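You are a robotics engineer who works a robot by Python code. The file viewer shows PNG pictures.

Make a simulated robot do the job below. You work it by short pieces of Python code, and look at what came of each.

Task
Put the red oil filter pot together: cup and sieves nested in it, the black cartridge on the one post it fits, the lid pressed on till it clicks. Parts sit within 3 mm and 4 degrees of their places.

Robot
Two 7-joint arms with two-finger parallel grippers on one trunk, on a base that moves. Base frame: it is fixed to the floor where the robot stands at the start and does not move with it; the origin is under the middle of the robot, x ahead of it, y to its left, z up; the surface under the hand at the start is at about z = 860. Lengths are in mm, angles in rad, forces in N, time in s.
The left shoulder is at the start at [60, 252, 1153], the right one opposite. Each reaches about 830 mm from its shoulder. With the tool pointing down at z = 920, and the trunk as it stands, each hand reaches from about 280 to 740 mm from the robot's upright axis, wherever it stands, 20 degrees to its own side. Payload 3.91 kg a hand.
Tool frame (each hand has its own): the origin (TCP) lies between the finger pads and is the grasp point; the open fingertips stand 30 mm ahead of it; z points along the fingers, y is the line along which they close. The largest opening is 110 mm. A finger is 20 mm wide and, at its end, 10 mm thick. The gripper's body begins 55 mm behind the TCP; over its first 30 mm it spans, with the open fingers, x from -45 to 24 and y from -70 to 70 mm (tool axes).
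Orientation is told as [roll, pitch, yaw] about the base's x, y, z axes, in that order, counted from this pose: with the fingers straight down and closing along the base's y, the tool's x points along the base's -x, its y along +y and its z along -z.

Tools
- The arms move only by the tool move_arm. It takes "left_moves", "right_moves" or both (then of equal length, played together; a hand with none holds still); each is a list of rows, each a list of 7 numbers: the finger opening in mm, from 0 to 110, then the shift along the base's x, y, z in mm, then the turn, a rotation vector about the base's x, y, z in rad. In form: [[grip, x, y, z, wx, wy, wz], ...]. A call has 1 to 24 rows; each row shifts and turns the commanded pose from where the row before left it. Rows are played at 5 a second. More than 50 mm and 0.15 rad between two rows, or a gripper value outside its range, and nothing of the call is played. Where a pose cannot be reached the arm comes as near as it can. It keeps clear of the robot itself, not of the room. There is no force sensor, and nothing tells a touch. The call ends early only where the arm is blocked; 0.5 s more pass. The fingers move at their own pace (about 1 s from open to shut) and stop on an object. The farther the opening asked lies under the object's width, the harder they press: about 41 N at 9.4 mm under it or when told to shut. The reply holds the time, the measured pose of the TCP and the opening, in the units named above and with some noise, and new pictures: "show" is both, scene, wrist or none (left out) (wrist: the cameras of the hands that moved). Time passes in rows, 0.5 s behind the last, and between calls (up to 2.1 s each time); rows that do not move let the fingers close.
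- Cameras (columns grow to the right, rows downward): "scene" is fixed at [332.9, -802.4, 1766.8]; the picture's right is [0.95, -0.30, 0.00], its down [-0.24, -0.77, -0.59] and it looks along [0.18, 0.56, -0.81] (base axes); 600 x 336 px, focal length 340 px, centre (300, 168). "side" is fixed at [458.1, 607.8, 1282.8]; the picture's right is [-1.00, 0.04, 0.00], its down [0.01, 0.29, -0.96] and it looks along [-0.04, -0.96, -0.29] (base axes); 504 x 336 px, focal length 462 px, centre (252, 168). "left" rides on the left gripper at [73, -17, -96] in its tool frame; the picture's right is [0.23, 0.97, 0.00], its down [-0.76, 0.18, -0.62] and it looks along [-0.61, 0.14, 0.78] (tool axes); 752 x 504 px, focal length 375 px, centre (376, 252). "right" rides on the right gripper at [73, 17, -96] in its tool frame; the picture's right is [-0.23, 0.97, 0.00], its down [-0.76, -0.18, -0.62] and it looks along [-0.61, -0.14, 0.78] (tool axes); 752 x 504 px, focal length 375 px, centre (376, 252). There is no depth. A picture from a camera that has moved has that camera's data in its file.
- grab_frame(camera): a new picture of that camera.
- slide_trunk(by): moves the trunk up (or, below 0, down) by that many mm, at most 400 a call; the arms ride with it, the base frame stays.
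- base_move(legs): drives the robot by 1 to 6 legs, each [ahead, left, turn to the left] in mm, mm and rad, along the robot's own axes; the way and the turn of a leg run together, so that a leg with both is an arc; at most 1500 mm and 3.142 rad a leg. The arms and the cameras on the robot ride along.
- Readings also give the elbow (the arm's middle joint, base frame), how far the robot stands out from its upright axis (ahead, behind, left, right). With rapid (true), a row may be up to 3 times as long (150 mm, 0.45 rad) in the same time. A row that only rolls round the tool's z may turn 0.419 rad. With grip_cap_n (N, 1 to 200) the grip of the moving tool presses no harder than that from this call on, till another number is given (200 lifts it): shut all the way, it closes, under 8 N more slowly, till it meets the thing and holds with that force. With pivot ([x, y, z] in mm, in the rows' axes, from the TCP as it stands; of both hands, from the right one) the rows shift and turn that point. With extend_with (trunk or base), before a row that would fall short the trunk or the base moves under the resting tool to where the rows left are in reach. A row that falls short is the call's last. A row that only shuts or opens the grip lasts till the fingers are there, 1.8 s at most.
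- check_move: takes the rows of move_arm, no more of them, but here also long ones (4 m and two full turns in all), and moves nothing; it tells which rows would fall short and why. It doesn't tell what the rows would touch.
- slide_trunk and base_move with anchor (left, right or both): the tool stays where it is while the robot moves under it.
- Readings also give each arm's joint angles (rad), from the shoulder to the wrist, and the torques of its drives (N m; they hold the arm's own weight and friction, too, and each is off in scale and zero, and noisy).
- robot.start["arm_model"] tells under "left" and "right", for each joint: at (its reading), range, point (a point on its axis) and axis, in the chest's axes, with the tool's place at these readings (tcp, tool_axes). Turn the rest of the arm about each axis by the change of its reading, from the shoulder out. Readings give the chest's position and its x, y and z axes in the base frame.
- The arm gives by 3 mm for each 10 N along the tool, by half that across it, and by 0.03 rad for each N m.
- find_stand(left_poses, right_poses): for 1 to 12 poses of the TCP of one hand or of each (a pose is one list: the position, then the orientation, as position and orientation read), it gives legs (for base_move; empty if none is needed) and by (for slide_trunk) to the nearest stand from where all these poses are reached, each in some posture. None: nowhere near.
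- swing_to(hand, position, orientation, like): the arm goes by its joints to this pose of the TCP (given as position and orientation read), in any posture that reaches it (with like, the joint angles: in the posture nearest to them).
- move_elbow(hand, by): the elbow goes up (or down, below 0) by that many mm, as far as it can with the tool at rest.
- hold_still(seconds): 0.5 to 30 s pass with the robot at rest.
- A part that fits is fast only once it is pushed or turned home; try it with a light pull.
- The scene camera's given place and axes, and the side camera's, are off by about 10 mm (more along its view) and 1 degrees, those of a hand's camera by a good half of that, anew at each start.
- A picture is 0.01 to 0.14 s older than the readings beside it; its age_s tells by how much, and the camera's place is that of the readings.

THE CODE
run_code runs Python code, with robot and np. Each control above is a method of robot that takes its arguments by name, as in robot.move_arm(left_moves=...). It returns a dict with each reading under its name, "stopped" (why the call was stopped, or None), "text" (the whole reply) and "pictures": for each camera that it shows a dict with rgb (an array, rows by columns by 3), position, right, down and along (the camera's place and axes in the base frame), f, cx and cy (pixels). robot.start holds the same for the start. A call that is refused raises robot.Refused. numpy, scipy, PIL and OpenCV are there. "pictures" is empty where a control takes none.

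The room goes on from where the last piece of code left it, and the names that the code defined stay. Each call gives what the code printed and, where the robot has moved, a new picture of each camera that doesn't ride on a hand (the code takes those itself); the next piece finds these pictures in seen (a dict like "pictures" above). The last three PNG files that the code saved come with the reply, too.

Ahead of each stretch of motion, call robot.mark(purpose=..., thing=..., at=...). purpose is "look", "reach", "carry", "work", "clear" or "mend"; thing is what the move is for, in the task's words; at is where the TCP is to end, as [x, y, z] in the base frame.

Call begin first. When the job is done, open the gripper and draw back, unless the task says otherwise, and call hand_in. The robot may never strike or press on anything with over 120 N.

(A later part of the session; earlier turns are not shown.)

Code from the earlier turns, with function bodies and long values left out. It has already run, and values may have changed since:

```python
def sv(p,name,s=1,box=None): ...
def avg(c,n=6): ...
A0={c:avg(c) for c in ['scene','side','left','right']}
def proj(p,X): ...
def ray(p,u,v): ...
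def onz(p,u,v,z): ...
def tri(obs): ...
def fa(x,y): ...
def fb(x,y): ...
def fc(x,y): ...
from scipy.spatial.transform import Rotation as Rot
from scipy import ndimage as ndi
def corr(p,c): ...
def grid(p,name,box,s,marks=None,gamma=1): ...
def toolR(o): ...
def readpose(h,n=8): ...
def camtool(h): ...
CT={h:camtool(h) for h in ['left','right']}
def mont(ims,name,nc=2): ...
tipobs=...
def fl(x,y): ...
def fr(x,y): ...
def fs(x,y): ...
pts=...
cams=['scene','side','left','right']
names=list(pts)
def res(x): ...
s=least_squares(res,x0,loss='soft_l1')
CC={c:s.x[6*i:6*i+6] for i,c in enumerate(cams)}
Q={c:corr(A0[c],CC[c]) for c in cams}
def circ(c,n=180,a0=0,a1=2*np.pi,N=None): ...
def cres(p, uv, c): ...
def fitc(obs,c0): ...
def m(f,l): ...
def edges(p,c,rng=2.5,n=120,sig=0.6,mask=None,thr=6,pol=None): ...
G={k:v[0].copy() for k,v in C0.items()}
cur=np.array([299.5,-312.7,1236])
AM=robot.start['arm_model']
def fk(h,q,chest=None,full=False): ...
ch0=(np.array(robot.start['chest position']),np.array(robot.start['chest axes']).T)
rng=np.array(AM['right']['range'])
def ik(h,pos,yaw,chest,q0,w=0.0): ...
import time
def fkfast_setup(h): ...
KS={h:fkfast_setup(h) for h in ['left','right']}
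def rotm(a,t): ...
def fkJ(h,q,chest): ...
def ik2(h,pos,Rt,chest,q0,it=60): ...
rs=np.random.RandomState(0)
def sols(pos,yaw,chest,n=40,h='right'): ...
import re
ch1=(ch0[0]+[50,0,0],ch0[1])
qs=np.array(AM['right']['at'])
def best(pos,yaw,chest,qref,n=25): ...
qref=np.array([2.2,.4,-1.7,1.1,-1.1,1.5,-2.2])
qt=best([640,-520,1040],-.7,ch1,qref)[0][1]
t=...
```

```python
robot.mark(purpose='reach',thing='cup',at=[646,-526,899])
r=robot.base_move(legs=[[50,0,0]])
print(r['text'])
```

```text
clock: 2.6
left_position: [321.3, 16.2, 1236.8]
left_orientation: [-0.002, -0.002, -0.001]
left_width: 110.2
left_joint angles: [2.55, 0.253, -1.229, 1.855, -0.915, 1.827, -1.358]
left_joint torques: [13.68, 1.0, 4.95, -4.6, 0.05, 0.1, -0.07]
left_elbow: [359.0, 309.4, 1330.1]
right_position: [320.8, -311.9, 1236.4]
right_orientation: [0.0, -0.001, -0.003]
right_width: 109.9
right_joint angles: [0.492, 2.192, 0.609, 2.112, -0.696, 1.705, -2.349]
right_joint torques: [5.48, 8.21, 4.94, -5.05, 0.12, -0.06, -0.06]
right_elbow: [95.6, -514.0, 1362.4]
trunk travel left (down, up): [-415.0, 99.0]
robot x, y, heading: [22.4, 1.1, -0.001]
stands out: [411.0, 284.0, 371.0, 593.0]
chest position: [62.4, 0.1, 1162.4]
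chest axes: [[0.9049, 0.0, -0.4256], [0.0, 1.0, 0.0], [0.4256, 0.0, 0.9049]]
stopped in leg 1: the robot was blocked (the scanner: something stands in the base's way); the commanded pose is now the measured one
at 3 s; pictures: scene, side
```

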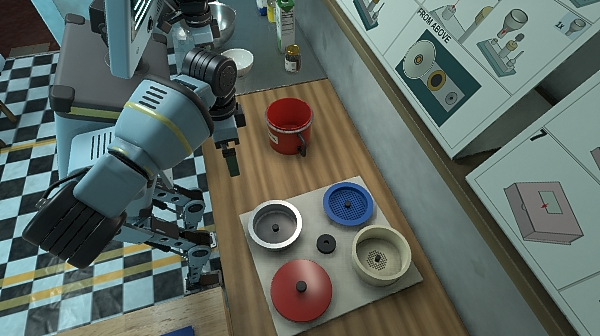

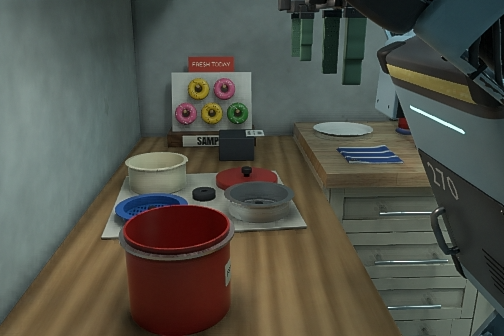

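```python
rb=r
A1={c:avg(c) for c in ['left','right']}
ch1=(ch0[0]+[22,0,0],ch0[1])
qref=np.array([2.2,.7,-1.8,.8,-1.3,1.5,-2.3])
for nm,pos,yaw in [('cup hi',[628,-512,1075],-.8),('cup mid',[646,-526,975],-.8),('cup',[646,-526,899],-.8),('pot hi',[538,-8,1120],0),('pot',[538,-8,958],0)]:
    b=best(pos,yaw,ch1,qref)
    print(nm,len(b),[(round(m_,2),q.round(2),el.round()) for m_,q,el in b[:2]])
qt,e,Pp=ik2('right',np.array([628,-512,1075.]),toolR([0,0,-.8]),ch1,[2.35,.8,-1.9,.7,-1.3,1.6,-2.4]); print(qt,e)
for t in np.linspace(0,1,11):
    p,Rr,J,Pp=fkJ('right',qs+(qt-qs)*t,ch1); print(round(t,1),p.round(),Rr[:,2].round(2),'elbow',Pp[3].round(),'wrist',Pp[5].round())
```

```text
cup hi 23 [(np.float64(0.41), array([ 2.43,  0.76, -2.15,  0.78, -1.16,  1.6 , -2.41]), array([ 324., -464., 1245.])), (np.float64(0.4), array([ 2.42,  0.77, -2.11,  0.78, -1.2 ,  1.61, -2.4 ]), array([ 324., -466., 1242.]))]
cup mid 25 [(np.float64(0.52), array([ 2.15,  0.74, -1.95,  0.63, -1.28,  1.49, -2.48]), array([ 346., -456., 1181.])), (np.float64(0.52), array([ 2.18,  0.73, -2.04,  0.63, -1.21,  1.47, -2.49]), array([ 347., -454., 1186.]))]
cup 25 [(np.float64(0.52), array([ 1.9 ,  0.73, -1.59,  0.59, -1.54,  1.45, -2.49]), array([ 348., -452., 1124.])), (np.float64(0.51), array([ 1.93,  0.73, -1.69,  0.59, -1.46,  1.43, -2.49]), array([ 349., -452., 1130.]))]
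pot hi 24 [(np.float64(0.46), array([ 2.49,  0.15, -1.8 ,  1.33, -1.08,  1.55, -2.02]), array([ 381., -273., 1302.])), (np.float64(0.44), array([ 2.47,  0.15, -1.77,  1.33, -1.1 ,  1.57, -2.01]), array([ 383., -275., 1298.]))]
pot 22 [(np.float64(0.59), array([ 2.14,  0.19, -1.76,  1.46, -1.43,  1.42, -1.9 ]), array([ 412., -287., 1191.])), (np.float64(0.58), array([ 2.13,  0.19, -1.75,  1.46, -1.44,  1.43, -1.9 ]), array([ 412., -287., 1188.]))]
[ 2.354  0.792 -1.933  0.781 -1.323  1.662 -2.385] 0.010501068246629
0.0 [ 321. -312. 1237.] [ 0.  0. -1.] elbow [  95. -513. 1363.] wrist [ 321. -312. 1427.]
0.1 [ 345. -378. 1244.] [ 0.09  0.18 -0.98] elbow [  70. -543. 1320.] wrist [ 327. -412. 1430.]
0.2 [ 365. -441. 1228.] [ 0.17  0.33 -0.93] elbow [  62. -565. 1271.] wrist [ 333. -503. 1405.]
0.3 [ 389. -490. 1192.] [ 0.21  0.45 -0.87] elbow [  70. -580. 1222.] wrist [ 348. -575. 1357.]
0.4 [ 419. -519. 1143.] [ 0.22  0.54 -0.82] elbow [  95. -586. 1180.] wrist [ 378. -620. 1298.]
0.5 [ 457. -525. 1092.] [ 0.19  0.59 -0.79] elbow [ 132. -583. 1149.] wrist [ 422. -636. 1242.]
0.6 [ 497. -514. 1048.] [ 0.13  0.59 -0.79] elbow [ 177. -572. 1134.] wrist [ 473. -627. 1200.]
0.7 [ 536. -498. 1019.] [ 0.06  0.54 -0.84] elbow [ 224. -555. 1135.] wrist [ 526. -602. 1178.]
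0.8 [ 572. -488. 1009.] [ 0.    0.43 -0.9 ] elbow [ 267. -531. 1153.] wrist [ 572. -570. 1181.]
0.9 [ 604. -492. 1026.] [-0.02  0.24 -0.97] elbow [ 302. -502. 1186.] wrist [ 608. -538. 1210.]
1.0 [ 628. -512. 1075.] [ 0. -0. -1.] elbow [ 324. -470. 1230.] wrist [ 628. -512. 1265.]
at 3 s; pictures: none, as the robot has not moved
```

```python
robot.mark(purpose='reach',thing='cup',at=[646,-526,899])
r=robot.swing_to(hand='right',position=[628,-512,1075],orientation=[0,0,-.8],like=[float(v) for v in qt])
print(r['text'])
r2=r
V2=avg('right')
sv(V2,'a.png',2)
print(V2['position'])
```

```text
clock: 8.0
left_position: [321.1, 16.0, 1236.9]
left_orientation: [-0.002, -0.002, -0.001]
left_width: 110.2
left_joint angles: [2.546, 0.253, -1.229, 1.857, -0.916, 1.826, -1.358]
left_joint torques: [13.73, 1.03, 4.96, -4.9, 0.05, 0.08, -0.09]
left_elbow: [359.0, 309.4, 1330.1]
right_position: [627.4, -512.9, 1075.8]
right_orientation: [0.003, -0.004, -0.797]
right_width: 109.9
right_joint angles: [2.32, 0.801, -1.847, 0.782, -1.386, 1.684, -2.382]
right_joint torques: [18.19, -4.86, 5.94, -1.27, 0.19, 0.05, -0.07]
right_elbow: [325.2, -471.2, 1222.0]
trunk travel left (down, up): [-415.0, 99.0]
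robot x, y, heading: [22.4, 1.1, -0.001]
stands out: [664.0, 284.0, 371.0, 569.0]
chest position: [63.0, -0.2, 1162.4]
chest axes: [[0.9056, 0.0001, -0.4242], [0.0, 1.0, 0.0001], [0.4242, -0.0001, 0.9056]]
[ 587.7 -448.2 1170.6]
at 8 s; pictures: scene, side, a.png
```

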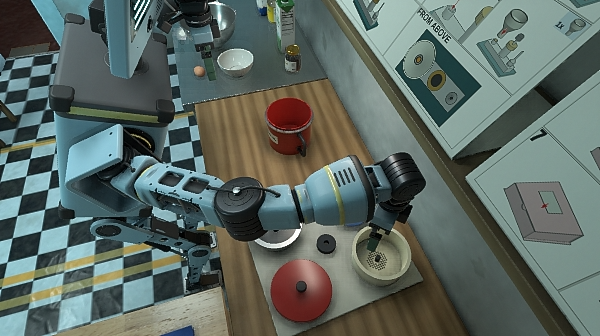

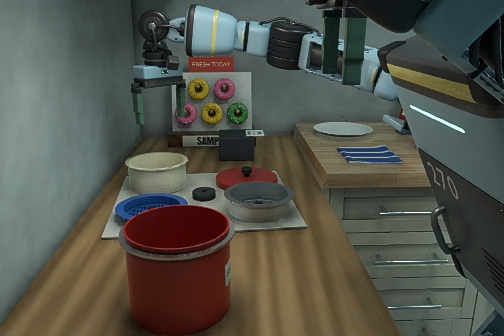

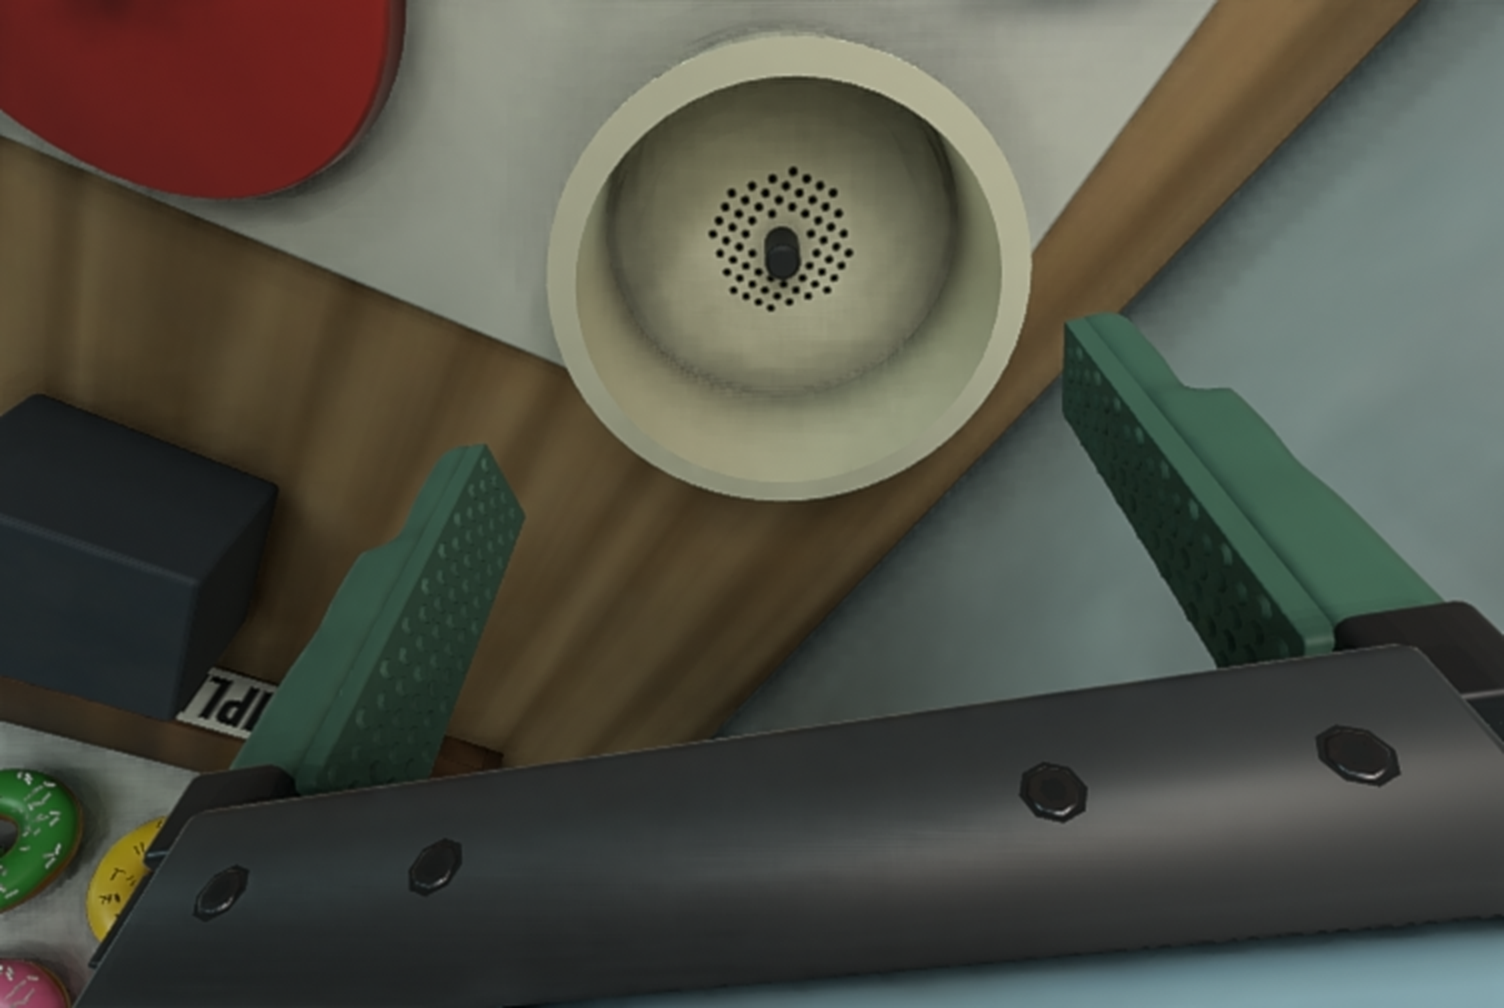

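```python
class BA:
    def __init__(s): s.par={}; s.views={}; s.eobs=[]; s.pobs=[]; s.circ={}; s.pt={}
    def add(s,n,v,sig=None,mean=None):
        v=np.atleast_1d(np.array(v,float)); s.par[n]=dict(v=v.copy(),m=v.copy() if mean is None else np.array(mean,float),s=None if sig is None else np.ones(len(v))*sig)
    def view(s,n,cam,p):
        s.views[n]=(cam,p)
        if cam in('left','right'): s.add('v_'+n,np.zeros(6),np.array([.002]*3+[.6]*3))
    def V(s): return {k:p['v'] for k,p in s.par.items()}
    def cam(s,n,V=None):
        V=V or s.V(); c,p=s.views[n]
        return corr(p,V['c_'+c]+(V['v_'+n] if 'v_'+n in V else 0))
    def C(s,n,V=None):
        V=V or s.V(); xy,z,r=s.circ[n]
        return np.array([*V[xy][:2],sum(V[a][0] for a in z.split('+')),V[r][0]])
    def defc(s,n,xy,z,r,zv=None,rv=None):
        s.circ[n]=(xy,z,r)
        if zv is not None: s.add(z.split('+')[-1],zv,30)
        if rv is not None: s.add(r,rv,30)
    def edge(s,vn,cn,w=1.0,**k):
        s.eobs=[o for o in s.eobs if o[:2]!=(vn,cn)]
        c,p=s.views[vn]; q=s.cam(vn); 
        if '_f' in p: q['_f']=p['_f']
        uv=edges(q,s.C(cn),**k); p['_f']=q['_f']
        if len(uv): s.eobs.append((vn,cn,uv,w*max(1,np.sqrt(len(uv)/25))*0.4))
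        return uv
    def blocks(s):
        B=[]
        def dep(vn): return ['c_'+s.views[vn][0]]+(['v_'+vn] if 'v_'+vn in s.par else [])
        for vn,cn,uv,sg in s.eobs:
            xy,z,r=s.circ[cn]
            B.append((dep(vn)+[xy,r]+z.split('+'),lambda V,vn=vn,cn=cn,uv=uv,sg=sg:cres(s.cam(vn,V),uv,s.C(cn,V))/sg,(vn,cn,sg)))
        for vn,pn,uv,sg in s.pobs:
            xy,z=s.pt[pn]
            B.append((dep(vn)+[xy]+z.split('+'),lambda V,vn=vn,xy=xy,z=z,uv=uv,sg=sg:(proj(s.cam(vn,V),[*V[xy],sum(V[a][0] for a in z.split('+'))])[0]-uv)/sg,(vn,pn,sg)))
        for h in ['left','right']:
            def f(V,h=h):
                w,zt=V['tip']; t=np.array([[w,-55,zt],[-w,-55,zt],[w,55,zt],[-w,55,zt]])
                return ((proj(corr(CT[h],V['c_'+h]),t)-tipobs[h])/0.5).ravel()
            B.append((['tip','c_'+h],f,(h,'tip',.5)))
        return B
    def solve(s,it=6,verbose=False):
        B=s.blocks(); idx={};n=0
        for k,p in s.par.items(): idx[k]=np.arange(n,n+len(p['v'])); n+=len(p['v'])
        for _ in range(it):
            H=np.eye(n)*1e-8;g=np.zeros(n);V=s.V()
            for k,p in s.par.items():
                if p['s'] is not None: H[idx[k],idx[k]]+=1/p['s']**2; g[idx[k]]+=(p['v']-p['m'])/p['s']**2
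            for deps,f,tag in B:
                deps=list(dict.fromkeys(deps)); r0=f(V);cols=[];ii=[]
                for k in deps:
                    for j in range(len(V[k])):
                        V2_=dict(V);v=V[k].copy();v[j]+=1e-4;V2_[k]=v;cols.append((f(V2_)-r0)/1e-4);ii.append(idx[k][j])
                J=np.array(cols).T; w=1/(1+(r0*tag[2]/0.7)**2)
                H[np.ix_(ii,ii)]+=J.T@(J*w[:,None]); g[ii]+=J.T@(w*r0)
            d=-np.linalg.solve(H,g)
            for k,p in s.par.items(): p['v']=p['v']+d[idx[k]]
        sd=np.sqrt(np.diag(np.linalg.inv(H))); s.sd={k:sd[i] for k,i in idx.items()}
        if verbose:
            V=s.V(); print('; '.join(f"{t[0]}/{t[1]} {np.median(np.abs(f(V)))*t[2]:.2f}" for _,f,t in B))
    def show(s,*ks):
        for k in ks: print(k,s.par[k]['v'].round(4 if k[:2] in('c_','v_') else 1),'+-',s.sd[k].round(4 if k[:2] in('c_','v_') else 1))
    def draw(s,vn,name,box,sc,cs=None,gamma=1):
        q=s.cam(vn); mk=[(proj(q,circ(s.C(c),72)),'yellow') for c in (cs or [])]
        mk+=[(o[2],'cyan') for o in s.eobs if o[0]==vn and cs is None]
        return grid(q,name,box,sc,mk,gamma)
b=BA()
for c in cams:
    k=1 if c in('scene','side') else .6
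    b.add('c_'+c,CC[c],np.array([.012]*3+[7,7,15])*k,mean=np.zeros(6)); b.view(c+'0',c,A0[c])
b.add('tip',[9.6,30],.7)
for h in ['left','right']: b.view(h+'1',h,A1[h])
b.view('right2','right',V2)
b.add('zmat',862.5,10)
for n,Xi in zip(names,s.x[24:-3].reshape(-1,3)):
    if n[0] in 'ml':
        b.add('p_'+n,Xi[:2]); 
        if n[0]=='l': b.add('z_'+n,Xi[2])
        b.pt[n]=('p_'+n,'zmat' if n[0]=='m' else 'z_'+n)
        for c,u,v in pts[n]: b.pobs.append((c+'0',n,np.array([u,v]),.7))
for o,k in [('cup','cup_o'),('st','st_o'),('bl','bl_o'),('lid','lid'),('pot','pot_o'),('cart','cart')]: b.add(o,G[k][:2],50); b.add(o+'_z',G[k][2],30)
for k,o in [('cup_o','cup'),('cup_i','cup'),('st_o','st'),('st_i','st'),('bl_o','bl'),('bl_i','bl'),('lid','lid'),('pot_o','pot'),('pot_i','pot'),('cart','cart')]:
    b.defc(k,o,o+'_z','r_'+k,rv=G[k][3])
mont([b.draw('right2',None,(0,0,752,400),1.9,['cup_o','cup_i','lid']),b.draw('left1',None,(0,0,752,400),1.9,['pot_o','st_o','bl_o'])],'a.png',1)
b.draw('right1','b.png',(100,0,752,400),2,list(b.circ))
sv(V2,'c.png',12,(345,75,435,165))
```

```text
at 8 s; pictures: a.png, b.png, c.png
```

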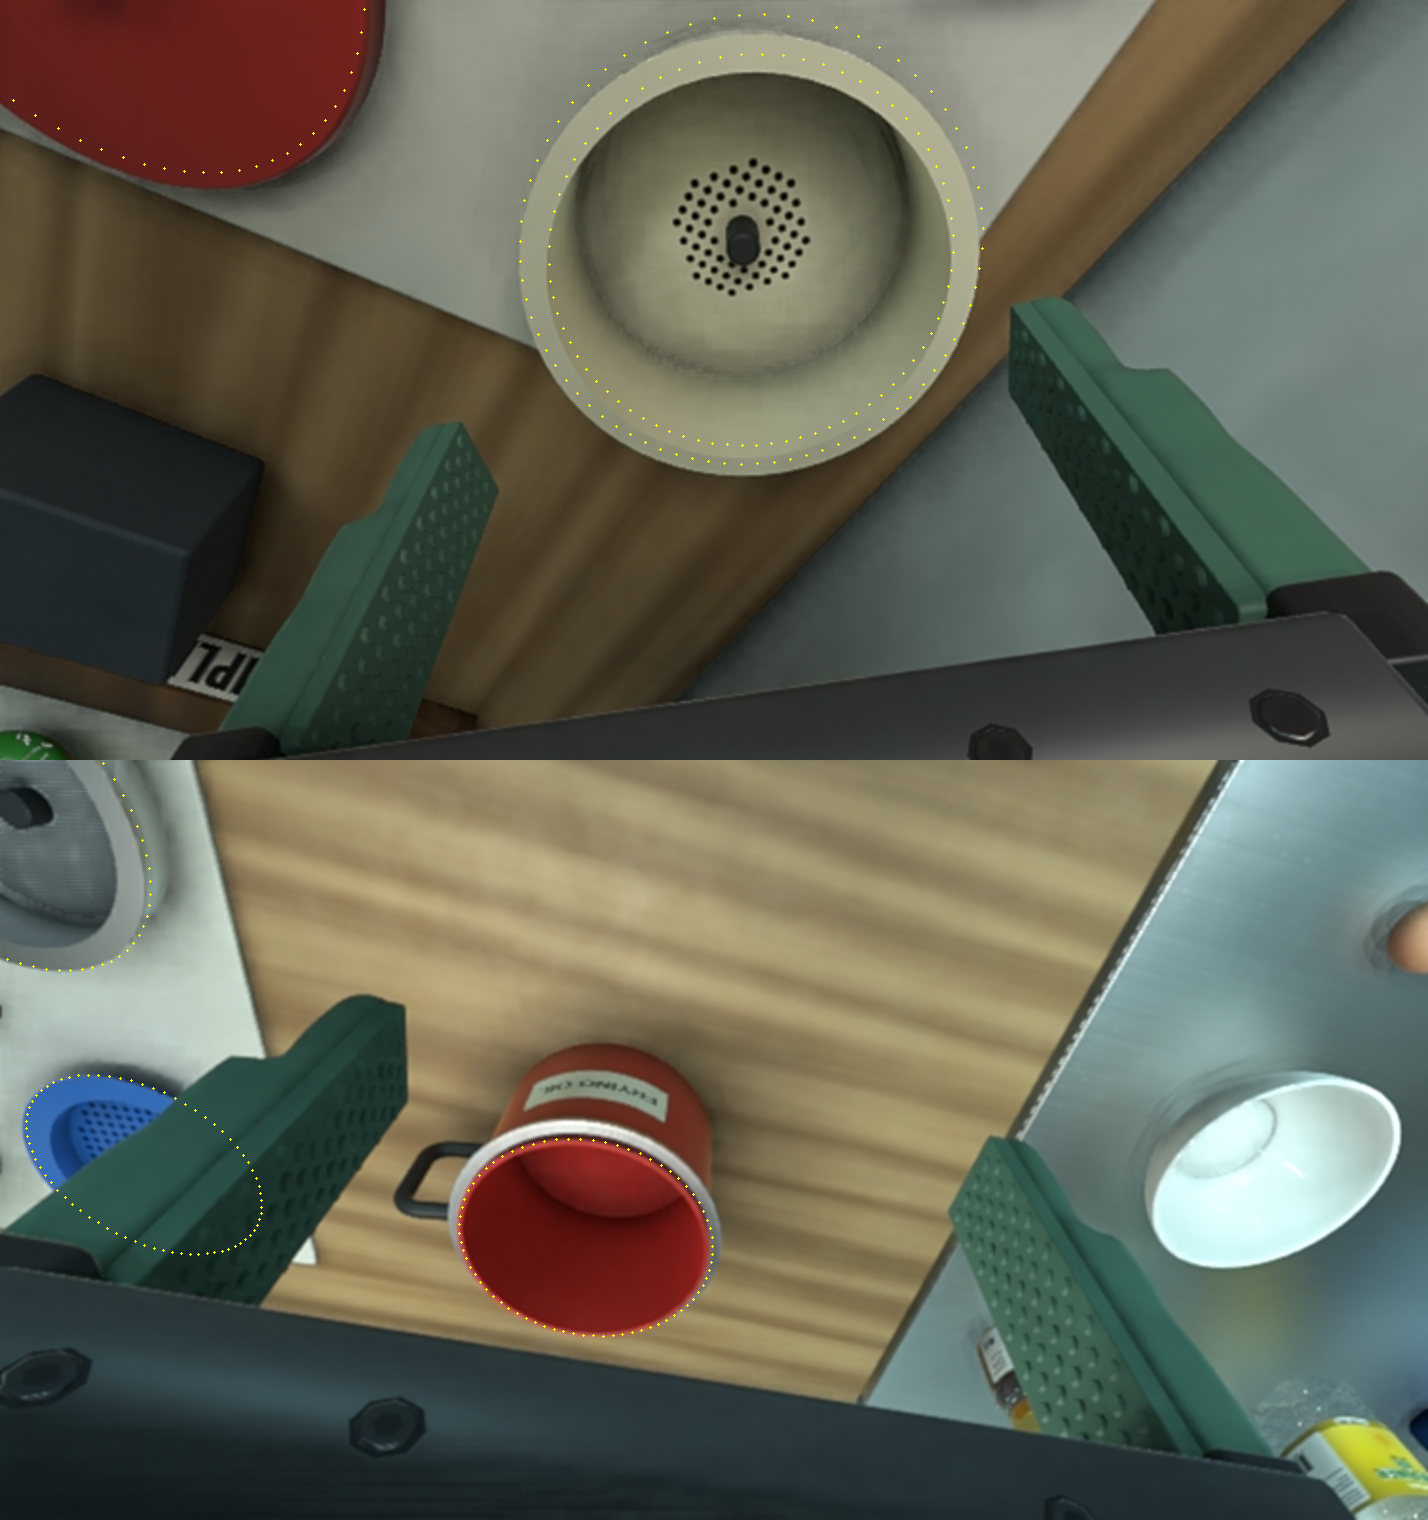

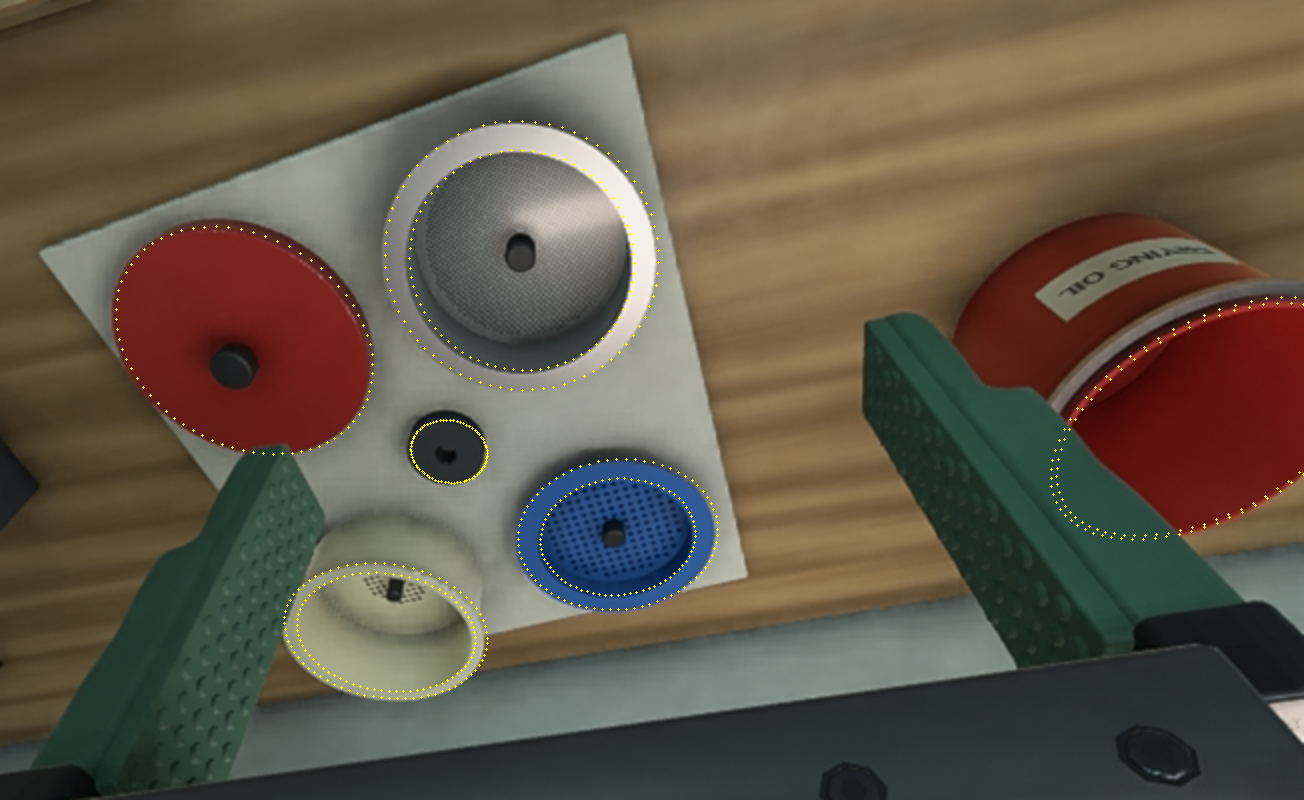

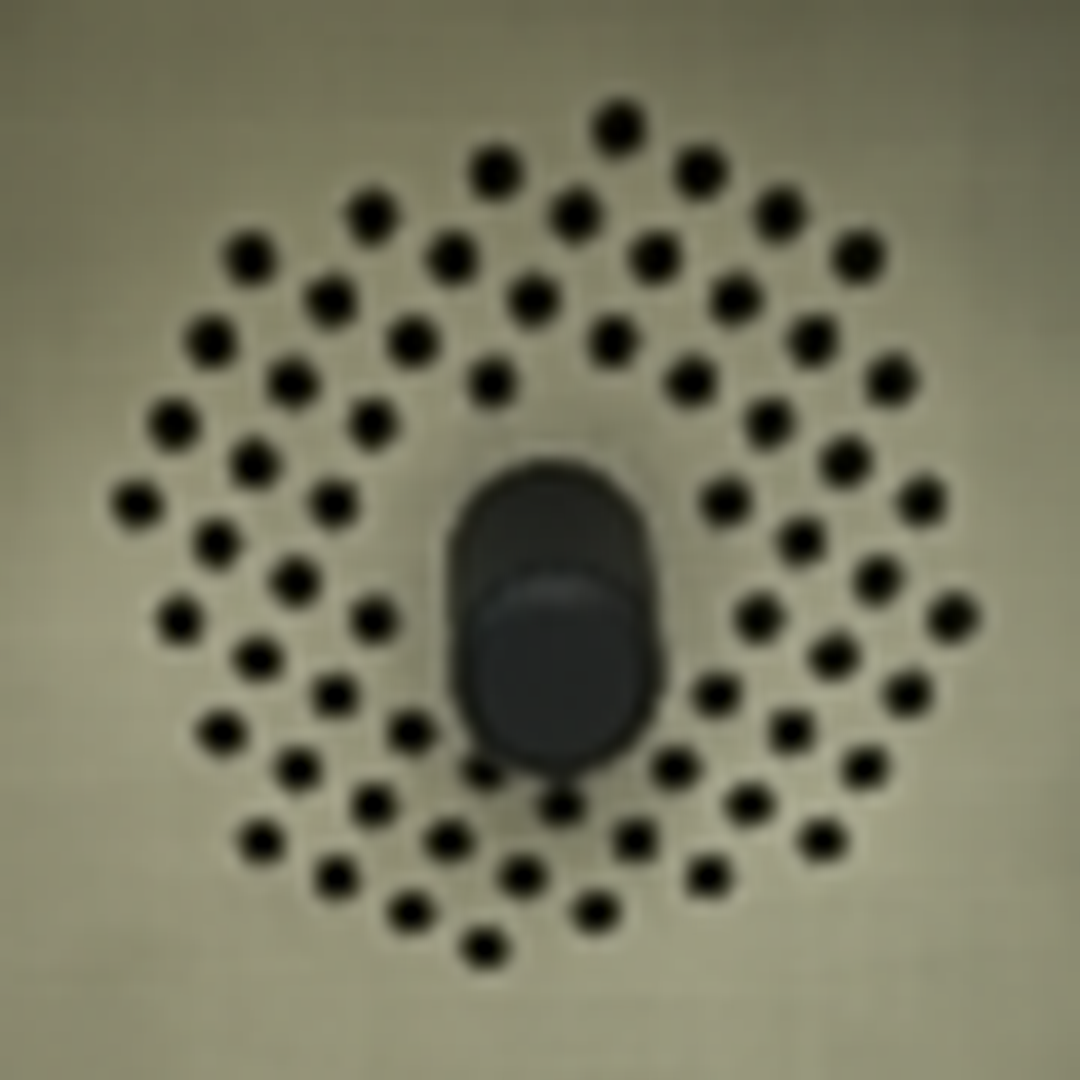

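```python
def fmask(p,cam):
    if '_m' not in p:
        a=p['rgb'].astype(int)
        g=(a[...,1]>a[...,0]*1.3+2)&(a[...,1]>a[...,2]*1.02)
        g=ndi.binary_opening(g,iterations=2)
        H,W=g.shape; vv,uu=np.mgrid[:H,:W]
        if cam=='right': g|=vv>(405-(uu-100)*0.136)
        elif cam=='left': g|=vv>(266+uu*0.158)
        else: g[:]=False
        p['_m']=ndi.binary_dilation(g,iterations=4)
    return p['_m']
def E(vn,cn,ang=None,**k):
    c,p=b.views[vn]; M=fmask(p,c)
    def mk(a,uv):
        u,v=int(uv[0]),int(uv[1])
        if not(0<=u<M.shape[1] and 0<=v<M.shape[0]) or M[v,u]: return False
        return ang is None or ((a-ang[0])%360)<=((ang[1]-ang[0])%360)
    return b.edge(vn,cn,mask=mk,**k)
def facing(vn,cn,near=True,half=75):
    q=b.cam(vn);c=b.C(cn);a=np.degrees(np.arctan2(q['position'][1]-c[1],q['position'][0]-c[0]))+(0 if near else 180)
    return (a-half,a+half)
for vn in ['right0','right1','scene0','side0']:
    for cn in ['cup_o','cup_i','st_o','st_i','bl_o','bl_i']:
        if vn=='side0' and cn[:2]=='bl': E(vn,cn,ang=facing(vn,cn,False,80),rng=1.5); continue
        if vn=='side0' and cn[-1]=='i': continue
        E(vn,cn,rng=2 if vn[0]=='r' else 1.5, ang=facing(vn,cn,False,100) if vn=='side0' else None)
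    for cn in ['lid','cart']: E(vn,cn,ang=facing(vn,cn,False,80),rng=2)
for vn in ['left0','left1']:
    for cn in ['st_o','st_i','bl_o','bl_i']: E(vn,cn,rng=2.5)
for vn in ['left0','left1','right0','right1','scene0','side0']: E(vn,'pot_o',ang=facing(vn,'pot_o',False,50),rng=2)
for vn in ['left0','left1','right0','right1']: E(vn,'pot_i',rng=1.5,pol=[1,1,1])
b.eobs.append(('right2','cup_o',np.array([(547,275),(1031,262),(800,35),(780,501)])/2,.3))
b.eobs.append(('right2','cup_i',np.array([(576,275),(1002,262),(800,76),(780,482)])/2,.3))
b.solve(8,True)
for cn in ['cup_o','cup_i']: E('right2',cn,rng=2.5)
E('right2','lid',rng=3,ang=facing('right2','lid',False,90))
b.solve(6,True)
b.show('c_right','c_left','c_scene','c_side','v_right0','v_right1','v_right2','tip','zmat',*[o+e for o in ['cup','st','bl','lid','pot','cart'] for e in ['','_z']],*['r_'+k for k in b.circ])
b.draw('right2','a.png',(0,0,752,400),1.9,['cup_o','cup_i','lid'])
b.draw('left1','b.png',(200,150,400,330),6)
```

```text
right0/cup_o 0.11; right0/cup_i 0.15; right0/st_o 0.09; right0/st_i 0.09; right0/bl_o 0.11; right0/bl_i 0.12; right0/lid 0.13; right0/cart 0.07; right1/cup_o 0.16; right1/cup_i 0.14; right1/st_o 0.09; right1/st_i 0.09; right1/bl_o 0.17; right1/bl_i 0.18; right1/lid 0.08; right1/cart 0.09; scene0/cup_o 0.12; scene0/cup_i 0.11; scene0/st_o 0.08; scene0/st_i 0.12; scene0/bl_o 0.14; scene0/bl_i 0.15; scene0/lid 0.21; scene0/cart 0.08; side0/cup_o 0.11; side0/st_o 0.11; side0/bl_o 0.13; side0/bl_i 0.10; side0/lid 0.20; side0/cart 0.13; left0/st_o 0.21; left0/st_i 0.09; left0/bl_o 0.19; left0/bl_i 0.20; left1/st_o 0.24; left1/st_i 0.14; left1/bl_o 0.15; left1/bl_i 0.16; left0/pot_o 0.10; left1/pot_o 0.14; right0/pot_o 0.26; right1/pot_o 0.23; scene0/pot_o 0.08; side0/pot_o 0.18; left0/pot_i 0.15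; left1/pot_i 0.16; right0/pot_i 0.10; right1/pot_i 0.10; right2/cup_o 0.20; right2/cup_i 0.23; side0/m1 0.18; right0/m1 0.08; scene0/m1 0.08; side0/m2 0.16; right0/m2 0.18; scene0/m2 0.15; left0/m2 0.01; side0/m3 0.26; scene0/m3 0.21; side0/m4 0.04; right0/m4 0.01; left0/l1 0.12; right0/l1 0.12; scene0/l1 0.29; left0/l2 0.05; right0/l2 0.08; scene0/l2 0.22; left0/l3 0.81; right0/l3 0.33; side0/l3 0.20; left0/l4 0.07; side0/l4 0.09; left/tip 0.06; right/tip 0.17
right0/cup_o 0.12; right0/cup_i 0.15; right0/st_o 0.09; right0/st_i 0.09; right0/bl_o 0.11; right0/bl_i 0.12; right0/lid 0.14; right0/cart 0.07; right1/cup_o 0.16; right1/cup_i 0.15; right1/st_o 0.09; right1/st_i 0.09; right1/bl_o 0.17; right1/bl_i 0.18; right1/lid 0.09; right1/cart 0.09; scene0/cup_o 0.12; scene0/cup_i 0.12; scene0/st_o 0.09; scene0/st_i 0.12; scene0/bl_o 0.14; scene0/bl_i 0.15; scene0/lid 0.21; scene0/cart 0.08; side0/cup_o 0.10; side0/st_o 0.11; side0/bl_o 0.12; side0/bl_i 0.09; side0/lid 0.20; side0/cart 0.13; left0/st_o 0.20; left0/st_i 0.09; left0/bl_o 0.19; left0/bl_i 0.20; left1/st_o 0.24; left1/st_i 0.14; left1/bl_o 0.15; left1/bl_i 0.16; left0/pot_o 0.10; left1/pot_o 0.14; right0/pot_o 0.26; right1/pot_o 0.23; scene0/pot_o 0.08; side0/pot_o 0.17; left0/pot_i 0.14; left1/pot_i 0.16; right0/pot_i 0.10; right1/pot_i 0.10; right2/cup_o 0.13; right2/cup_i 0.12; right2/lid 0.09; side0/m1 0.19; right0/m1 0.08; scene0/m1 0.07; side0/m2 0.18; right0/m2 0.18; scene0/m2 0.15; left0/m2 0.01; side0/m3 0.26; scene0/m3 0.21; side0/m4 0.04; right0/m4 0.01; left0/l1 0.12; right0/l1 0.12; scene0/l1 0.30; left0/l2 0.05; right0/l2 0.08; scene0/l2 0.22; left0/l3 0.81; right0/l3 0.32; side0/l3 0.20; left0/l4 0.08; side0/l4 0.09; left/tip 0.07; right/tip 0.18
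c_right [ 0.002 -0.005  0.004 -2.638 -4.997  0.371] +- [0.002 0.002 0.001 0.28  0.494 0.587]
c_left [ 0.005 -0.002 -0.004  2.316  3.7    8.812] +- [0.002 0.002 0.001 0.284 0.523 0.579]
c_scene [  0.016   0.002  -0.01   -4.045  -2.28  -32.294] +- [0.002 0.003 0.002 2.76  2.265 1.54 ]
c_side [-0.015  0.007  0.001 -3.104  7.831 -0.126] +- [0.001 0.002 0.001 1.755 1.596 1.989]
v_right0 [-0.001 -0.001  0.001 -0.601  0.209 -0.509] +- [0.001 0.001 0.001 0.415 0.407 0.381]
v_right1 [ 0.     0.001 -0.001  0.886  0.045 -0.006] +- [0.001 0.001 0.001 0.413 0.413 0.376]
v_right2 [ 0.001  0.     0.001  0.229 -0.541  0.43 ] +- [0.002 0.002 0.001 0.517 0.504 0.518]
tip [ 9.5 29.9] +- [0.1 0.7]
zmat [861.9] +- [1.3]
cup [ 648.  -530.1] +- [0.7 0.7]
cup_z [933.7] +- [1.]
st [ 397.6 -353.3] +- [0.5 0.5]
st_z [907.8] +- [0.9]
bl [ 633.8 -339.9] +- [0.7 0.5]
bl_z [886.3] +- [1.]
lid [ 417.9 -548. ] +- [0.6 0.7]
lid_z [880.6] +- [1.1]
pot [539.3  -9.6] +- [0.7 0.5]
pot_z [991.6] +- [1.]
cart [ 525.4 -443.9] +- [0.6 0.6]
cart_z [880.7] +- [1.]
r_cup_o [78.5] +- [0.2]
r_cup_i [69.1] +- [0.1]
r_st_o [78.3] +- [0.1]
r_st_i [64.9] +- [0.1]
r_bl_o [78.2] +- [0.1]
r_bl_i [60.8] +- [0.1]
r_lid [81.2] +- [0.3]
r_pot_o [73.3] +- [0.2]
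r_pot_i [73.] +- [0.2]
r_cart [27.6] +- [0.2]
at 8 s; pictures: a.png, b.png
```

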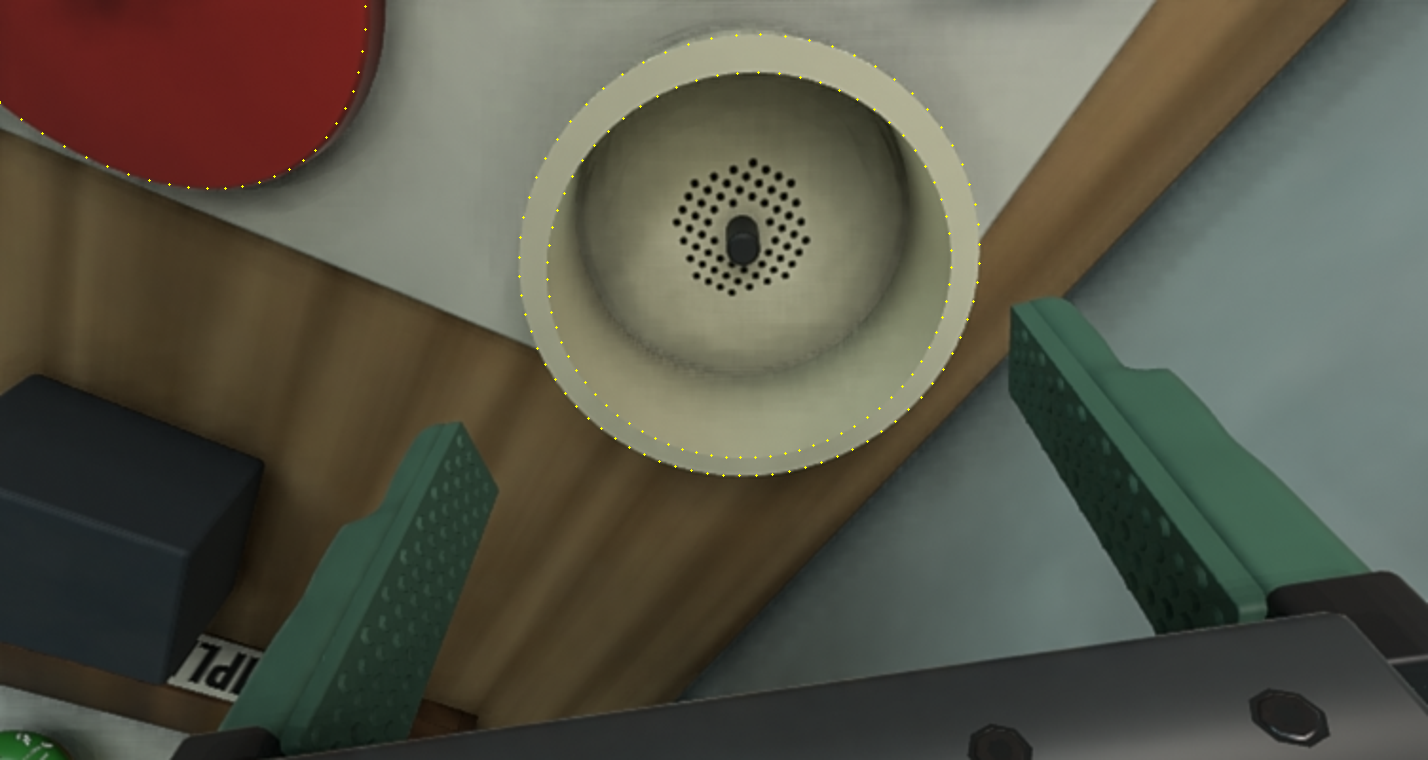

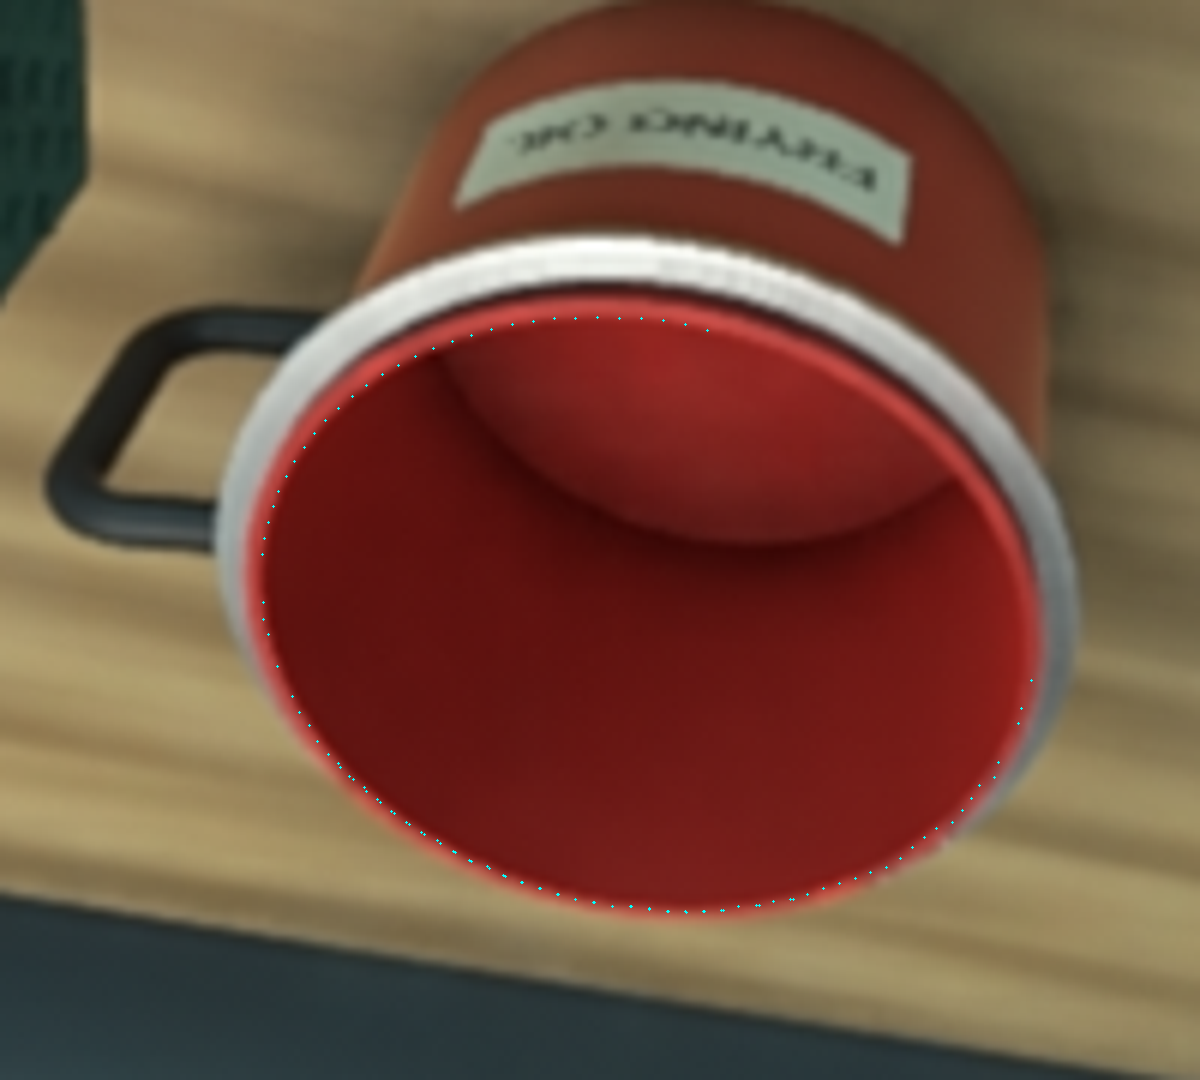

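```python
b.par['r_pot_o']['v'][:]=76
for vn in ['left0','left1','right0','right1','scene0','side0']: E(vn,'pot_o',ang=facing(vn,'pot_o',False,50),rng=2,pol=[0,1,0])
b.defc('cup_pt','cup','cup_z+cup_dpt','r_cup_p',-46,6.5); b.defc('cup_pb','cup','cup_z+cup_dpb','r_cup_p',-69)
b.defc('st_pt','st','st_z+st_dpt','r_st_p',-23,8.5); b.defc('st_pb','st','st_z+st_dpb','r_st_p',-43)
b.defc('bl_pt','bl','bl_z+bl_dpt','r_bl_p',-3,8.5); b.defc('bl_pb','bl','bl_z+bl_dpb','r_bl_p',-22)
b.defc('bore','cart','cart_z','r_bore',None,7.3)
b.defc('cart_b','cart','zmat','r_cart')
b.defc('knob','lid','lid_z+knob_d','r_knob',22,13)
for it in range(2):
    for vn in ['right0','right1','right2','scene0','side0','left0','left1']:
        for o in ['cup','st','bl']:
            if vn=='right2' and o!='cup': continue
            if vn[:4]=='left' and o!='st': continue
            if vn=='side0':
                if o!='cup': E(vn,o+'_pt',ang=facing(vn,o+'_pt',False,80),n=24,rng=1.5,pol=[1,1,1])
                continue
            E(vn,o+'_pt',ang=facing(vn,o+'_pt',False,90),n=30,rng=2,pol=[1,1,1])
            if not(o=='cup' and vn in('right0','right1')): E(vn,o+'_pb',ang=facing(vn,o+'_pt',True,90),n=30,rng=2,pol=[1,1,1])
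        if vn in('right0','right1','scene0'):
            E(vn,'bore',n=24,rng=1.5,pol=[1,1,1],thr=3)
            E(vn,'knob',ang=facing(vn,'knob',False,90),n=30,rng=2,pol=[1,0,0])
        if vn in('right0','right1','scene0','side0'): E(vn,'cart_b',ang=facing(vn,'cart_b',True,80),n=60,rng=2,pol=[1,1,1])
    b.solve(4)
b.show('zmat','cup','cup_z','cup_dpt','cup_dpb','r_cup_p','st_dpt','st_dpb','r_st_p','bl_dpt','bl_dpb','r_bl_p','r_bore','knob_d','r_knob','r_pot_o','r_pot_i','pot','pot_z','cart_z')
mont([b.draw('right2',None,(370,105,415,150),14,['cup_pt','cup_pb']),b.draw('right0',None,(342,120,387,165),14,['st_pt','st_pb']),b.draw('right0',None,(387,255,432,300),14,['bl_pt','bl_pb']),b.draw('right0',None,(305,213,350,258),14,['bore','cart','cart_b'],.6)],'a.png')
```

```text
zmat [864.2] +- [1.]
cup [ 648.  -530.4] +- [0.7 0.7]
cup_z [933.9] +- [1.]
cup_dpt [-46.2] +- [0.3]
cup_dpb [-66.3] +- [0.6]
r_cup_p [6.7] +- [0.1]
st_dpt [-23.7] +- [0.2]
st_dpb [-39.9] +- [0.2]
r_st_p [9.] +- [0.1]
bl_dpt [-3.7] +- [0.3]
bl_dpb [-18.7] +- [0.4]
r_bl_p [9.1] +- [0.2]
r_bore [7.5] +- [0.1]
knob_d [22.9] +- [0.5]
r_knob [13.5] +- [0.2]
r_pot_o [73.7] +- [0.2]
r_pot_i [73.] +- [0.2]
pot [539.2  -9.9] +- [0.7 0.5]
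pot_z [991.4] +- [0.9]
cart_z [880.8] +- [1.]
at 8 s; pictures: a.png
```

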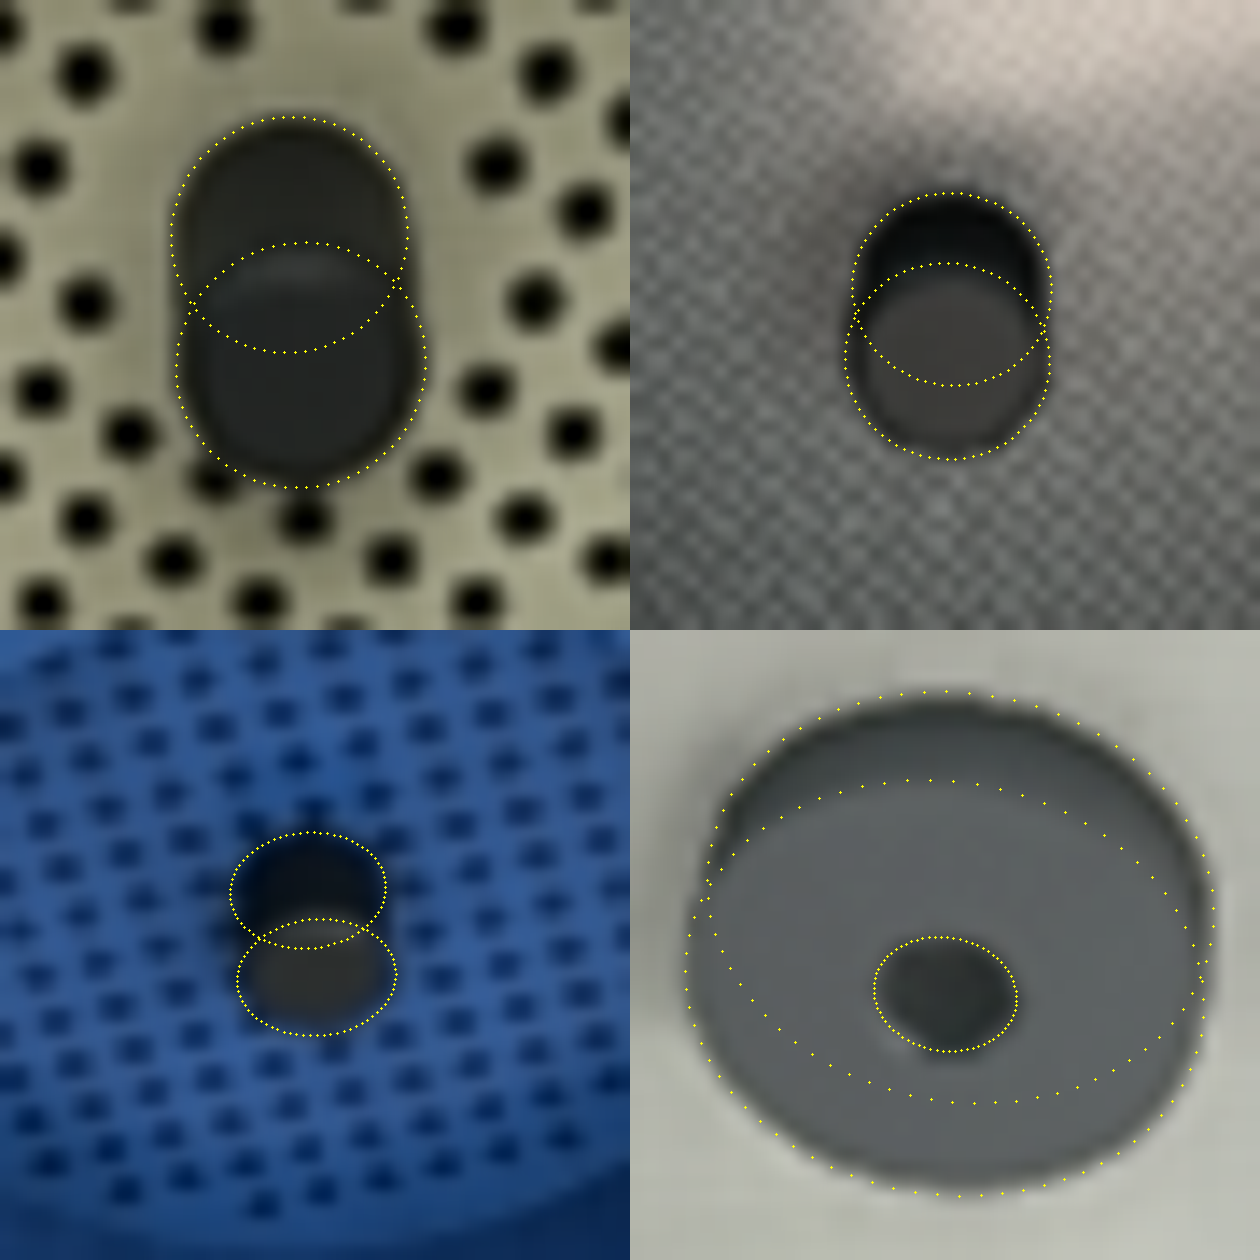

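```python
CMD=dict(p=np.array([628.,-512,1075]),yaw=-.8,g=110.)
def path(wps,yaw=None,g=None,v=32,rad=40,gspan=(0,.6),n=None,yspan=(0,1)):
    P_=[CMD['p']]+[np.array(w,float) for w in wps]
    pts_=[P_[0]]
    for i in range(1,len(P_)-1):
        a,c,d=P_[i-1],P_[i],P_[i+1]
        la,ld=np.linalg.norm(c-a),np.linalg.norm(d-c)
        ra=min(rad,la*(.5 if i>1 else .8)); rd=min(rad,ld*(.5 if i<len(P_)-2 else .8))
        s0=c+(a-c)/la*ra; s1=c+(d-c)/ld*rd
        for t in np.linspace(0,1,12): pts_.append((1-t)**2*s0+2*t*(1-t)*c+t*t*s1)
    pts_.append(P_[-1]); pts_=np.array(pts_)
    sl=np.concatenate([[0],np.cumsum(np.linalg.norm(np.diff(pts_,axis=0),axis=1)+1e-9)])
    yaw=CMD['yaw'] if yaw is None else yaw; g=CMD['g'] if g is None else g
    if n is None: n=int(min(24,max(2,np.ceil(sl[-1]/v+2),np.ceil(abs(yaw-CMD['yaw'])/.09))))
    w=np.minimum(1,np.minimum(np.arange(n)+.7,n-np.arange(n)-.5)/2.5); u=np.concatenate([[0],np.cumsum(w)/w.sum()])
    X=np.stack([np.interp(u*sl[-1],sl,pts_[:,k]) for k in range(3)],1)
    Y=CMD['yaw']+(yaw-CMD['yaw'])*np.clip((u-yspan[0])/(yspan[1]-yspan[0]),0,1)
    Gs=CMD['g']+(g-CMD['g'])*np.clip((u-gspan[0])/(gspan[1]-gspan[0]),0,1)
    rows=[[float(Gs[i+1]),*map(float,X[i+1]-X[i]),0,0,float(Y[i+1]-Y[i])] for i in range(n)]
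    return rows
LOG=[]
def brief(r):
    print('t',r['clock'],'pos',r['right_position'],'ori',r['right_orientation'],'w',r['right_width'],'cmd',CMD['p'].round(1),round(CMD['yaw'],3),'stopped',r['stopped'])
    print('  q',r['right_joint angles'],'tq',r['right_joint torques'],'elbow',r['right_elbow'],'chest',r['chest position'],'left',r['left_position'])
def play(rows,check=True,**k):
    if check:
        t=robot.check_move(right_moves=rows)['text']
        if 'every row is in reach' not in t: print('NOT PLAYED',t); return None
    r=robot.move_arm(right_moves=rows,**k)
    a=np.array(rows); CMD['p']=CMD['p']+a[:,1:4].sum(0); CMD['yaw']+=a[:,6].sum(); CMD['g']=a[-1,0]
    LOG.append((dict(CMD),r)); brief(r)
    if r['stopped']: print(r['text'])
    return r
rows=path([[648,-530.4,990],[648,-530.4,901]],g=34,v=26,gspan=(0,.45))
print(np.array(rows).round(1))
robot.mark(purpose='reach',thing='cup',at=[648,-530.4,901])
r=play(rows)
if r:
    V3=avg('right'); b.view('right3','right',V3)
    b.draw('right3','a.png',(0,0,752,504),2,['cup_o','cup_i','cup_pt','cup_pb'])
```

```text
[[103.    1.6  -1.5  -7.    0.    0.    0. ]
 [ 86.    4.   -3.7 -17.    0.    0.    0. ]
 [ 61.    5.9  -5.4 -25.    0.    0.    0. ]
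 [ 36.    4.8  -4.4 -25.4   0.    0.    0. ]
 [ 34.    2.8  -2.6 -26.    0.    0.    0. ]
 [ 34.    0.9  -0.8 -26.2   0.    0.    0. ]
 [ 34.    0.    0.  -26.3   0.    0.    0. ]
 [ 34.    0.    0.  -15.8   0.    0.    0. ]
 [ 34.    0.    0.   -5.3   0.    0.    0. ]]
t 10.3 pos [648.5, -530.3, 901.5] ori [0.0, 0.0, -0.794] w 34.5 cmd [ 648.  -530.4  901. ] -0.8 stopped None
  q [1.962, 0.696, -1.801, 0.52, -1.36, 1.41, -2.536] tq [19.29, -0.46, 4.24, -1.59, 0.06, -0.03, -0.08] elbow [355.4, -439.7, 1134.6] chest [63.2, 0.0, 1162.4] left [321.2, 16.2, 1236.9]
at 10 s; pictures: scene, side, a.png
```

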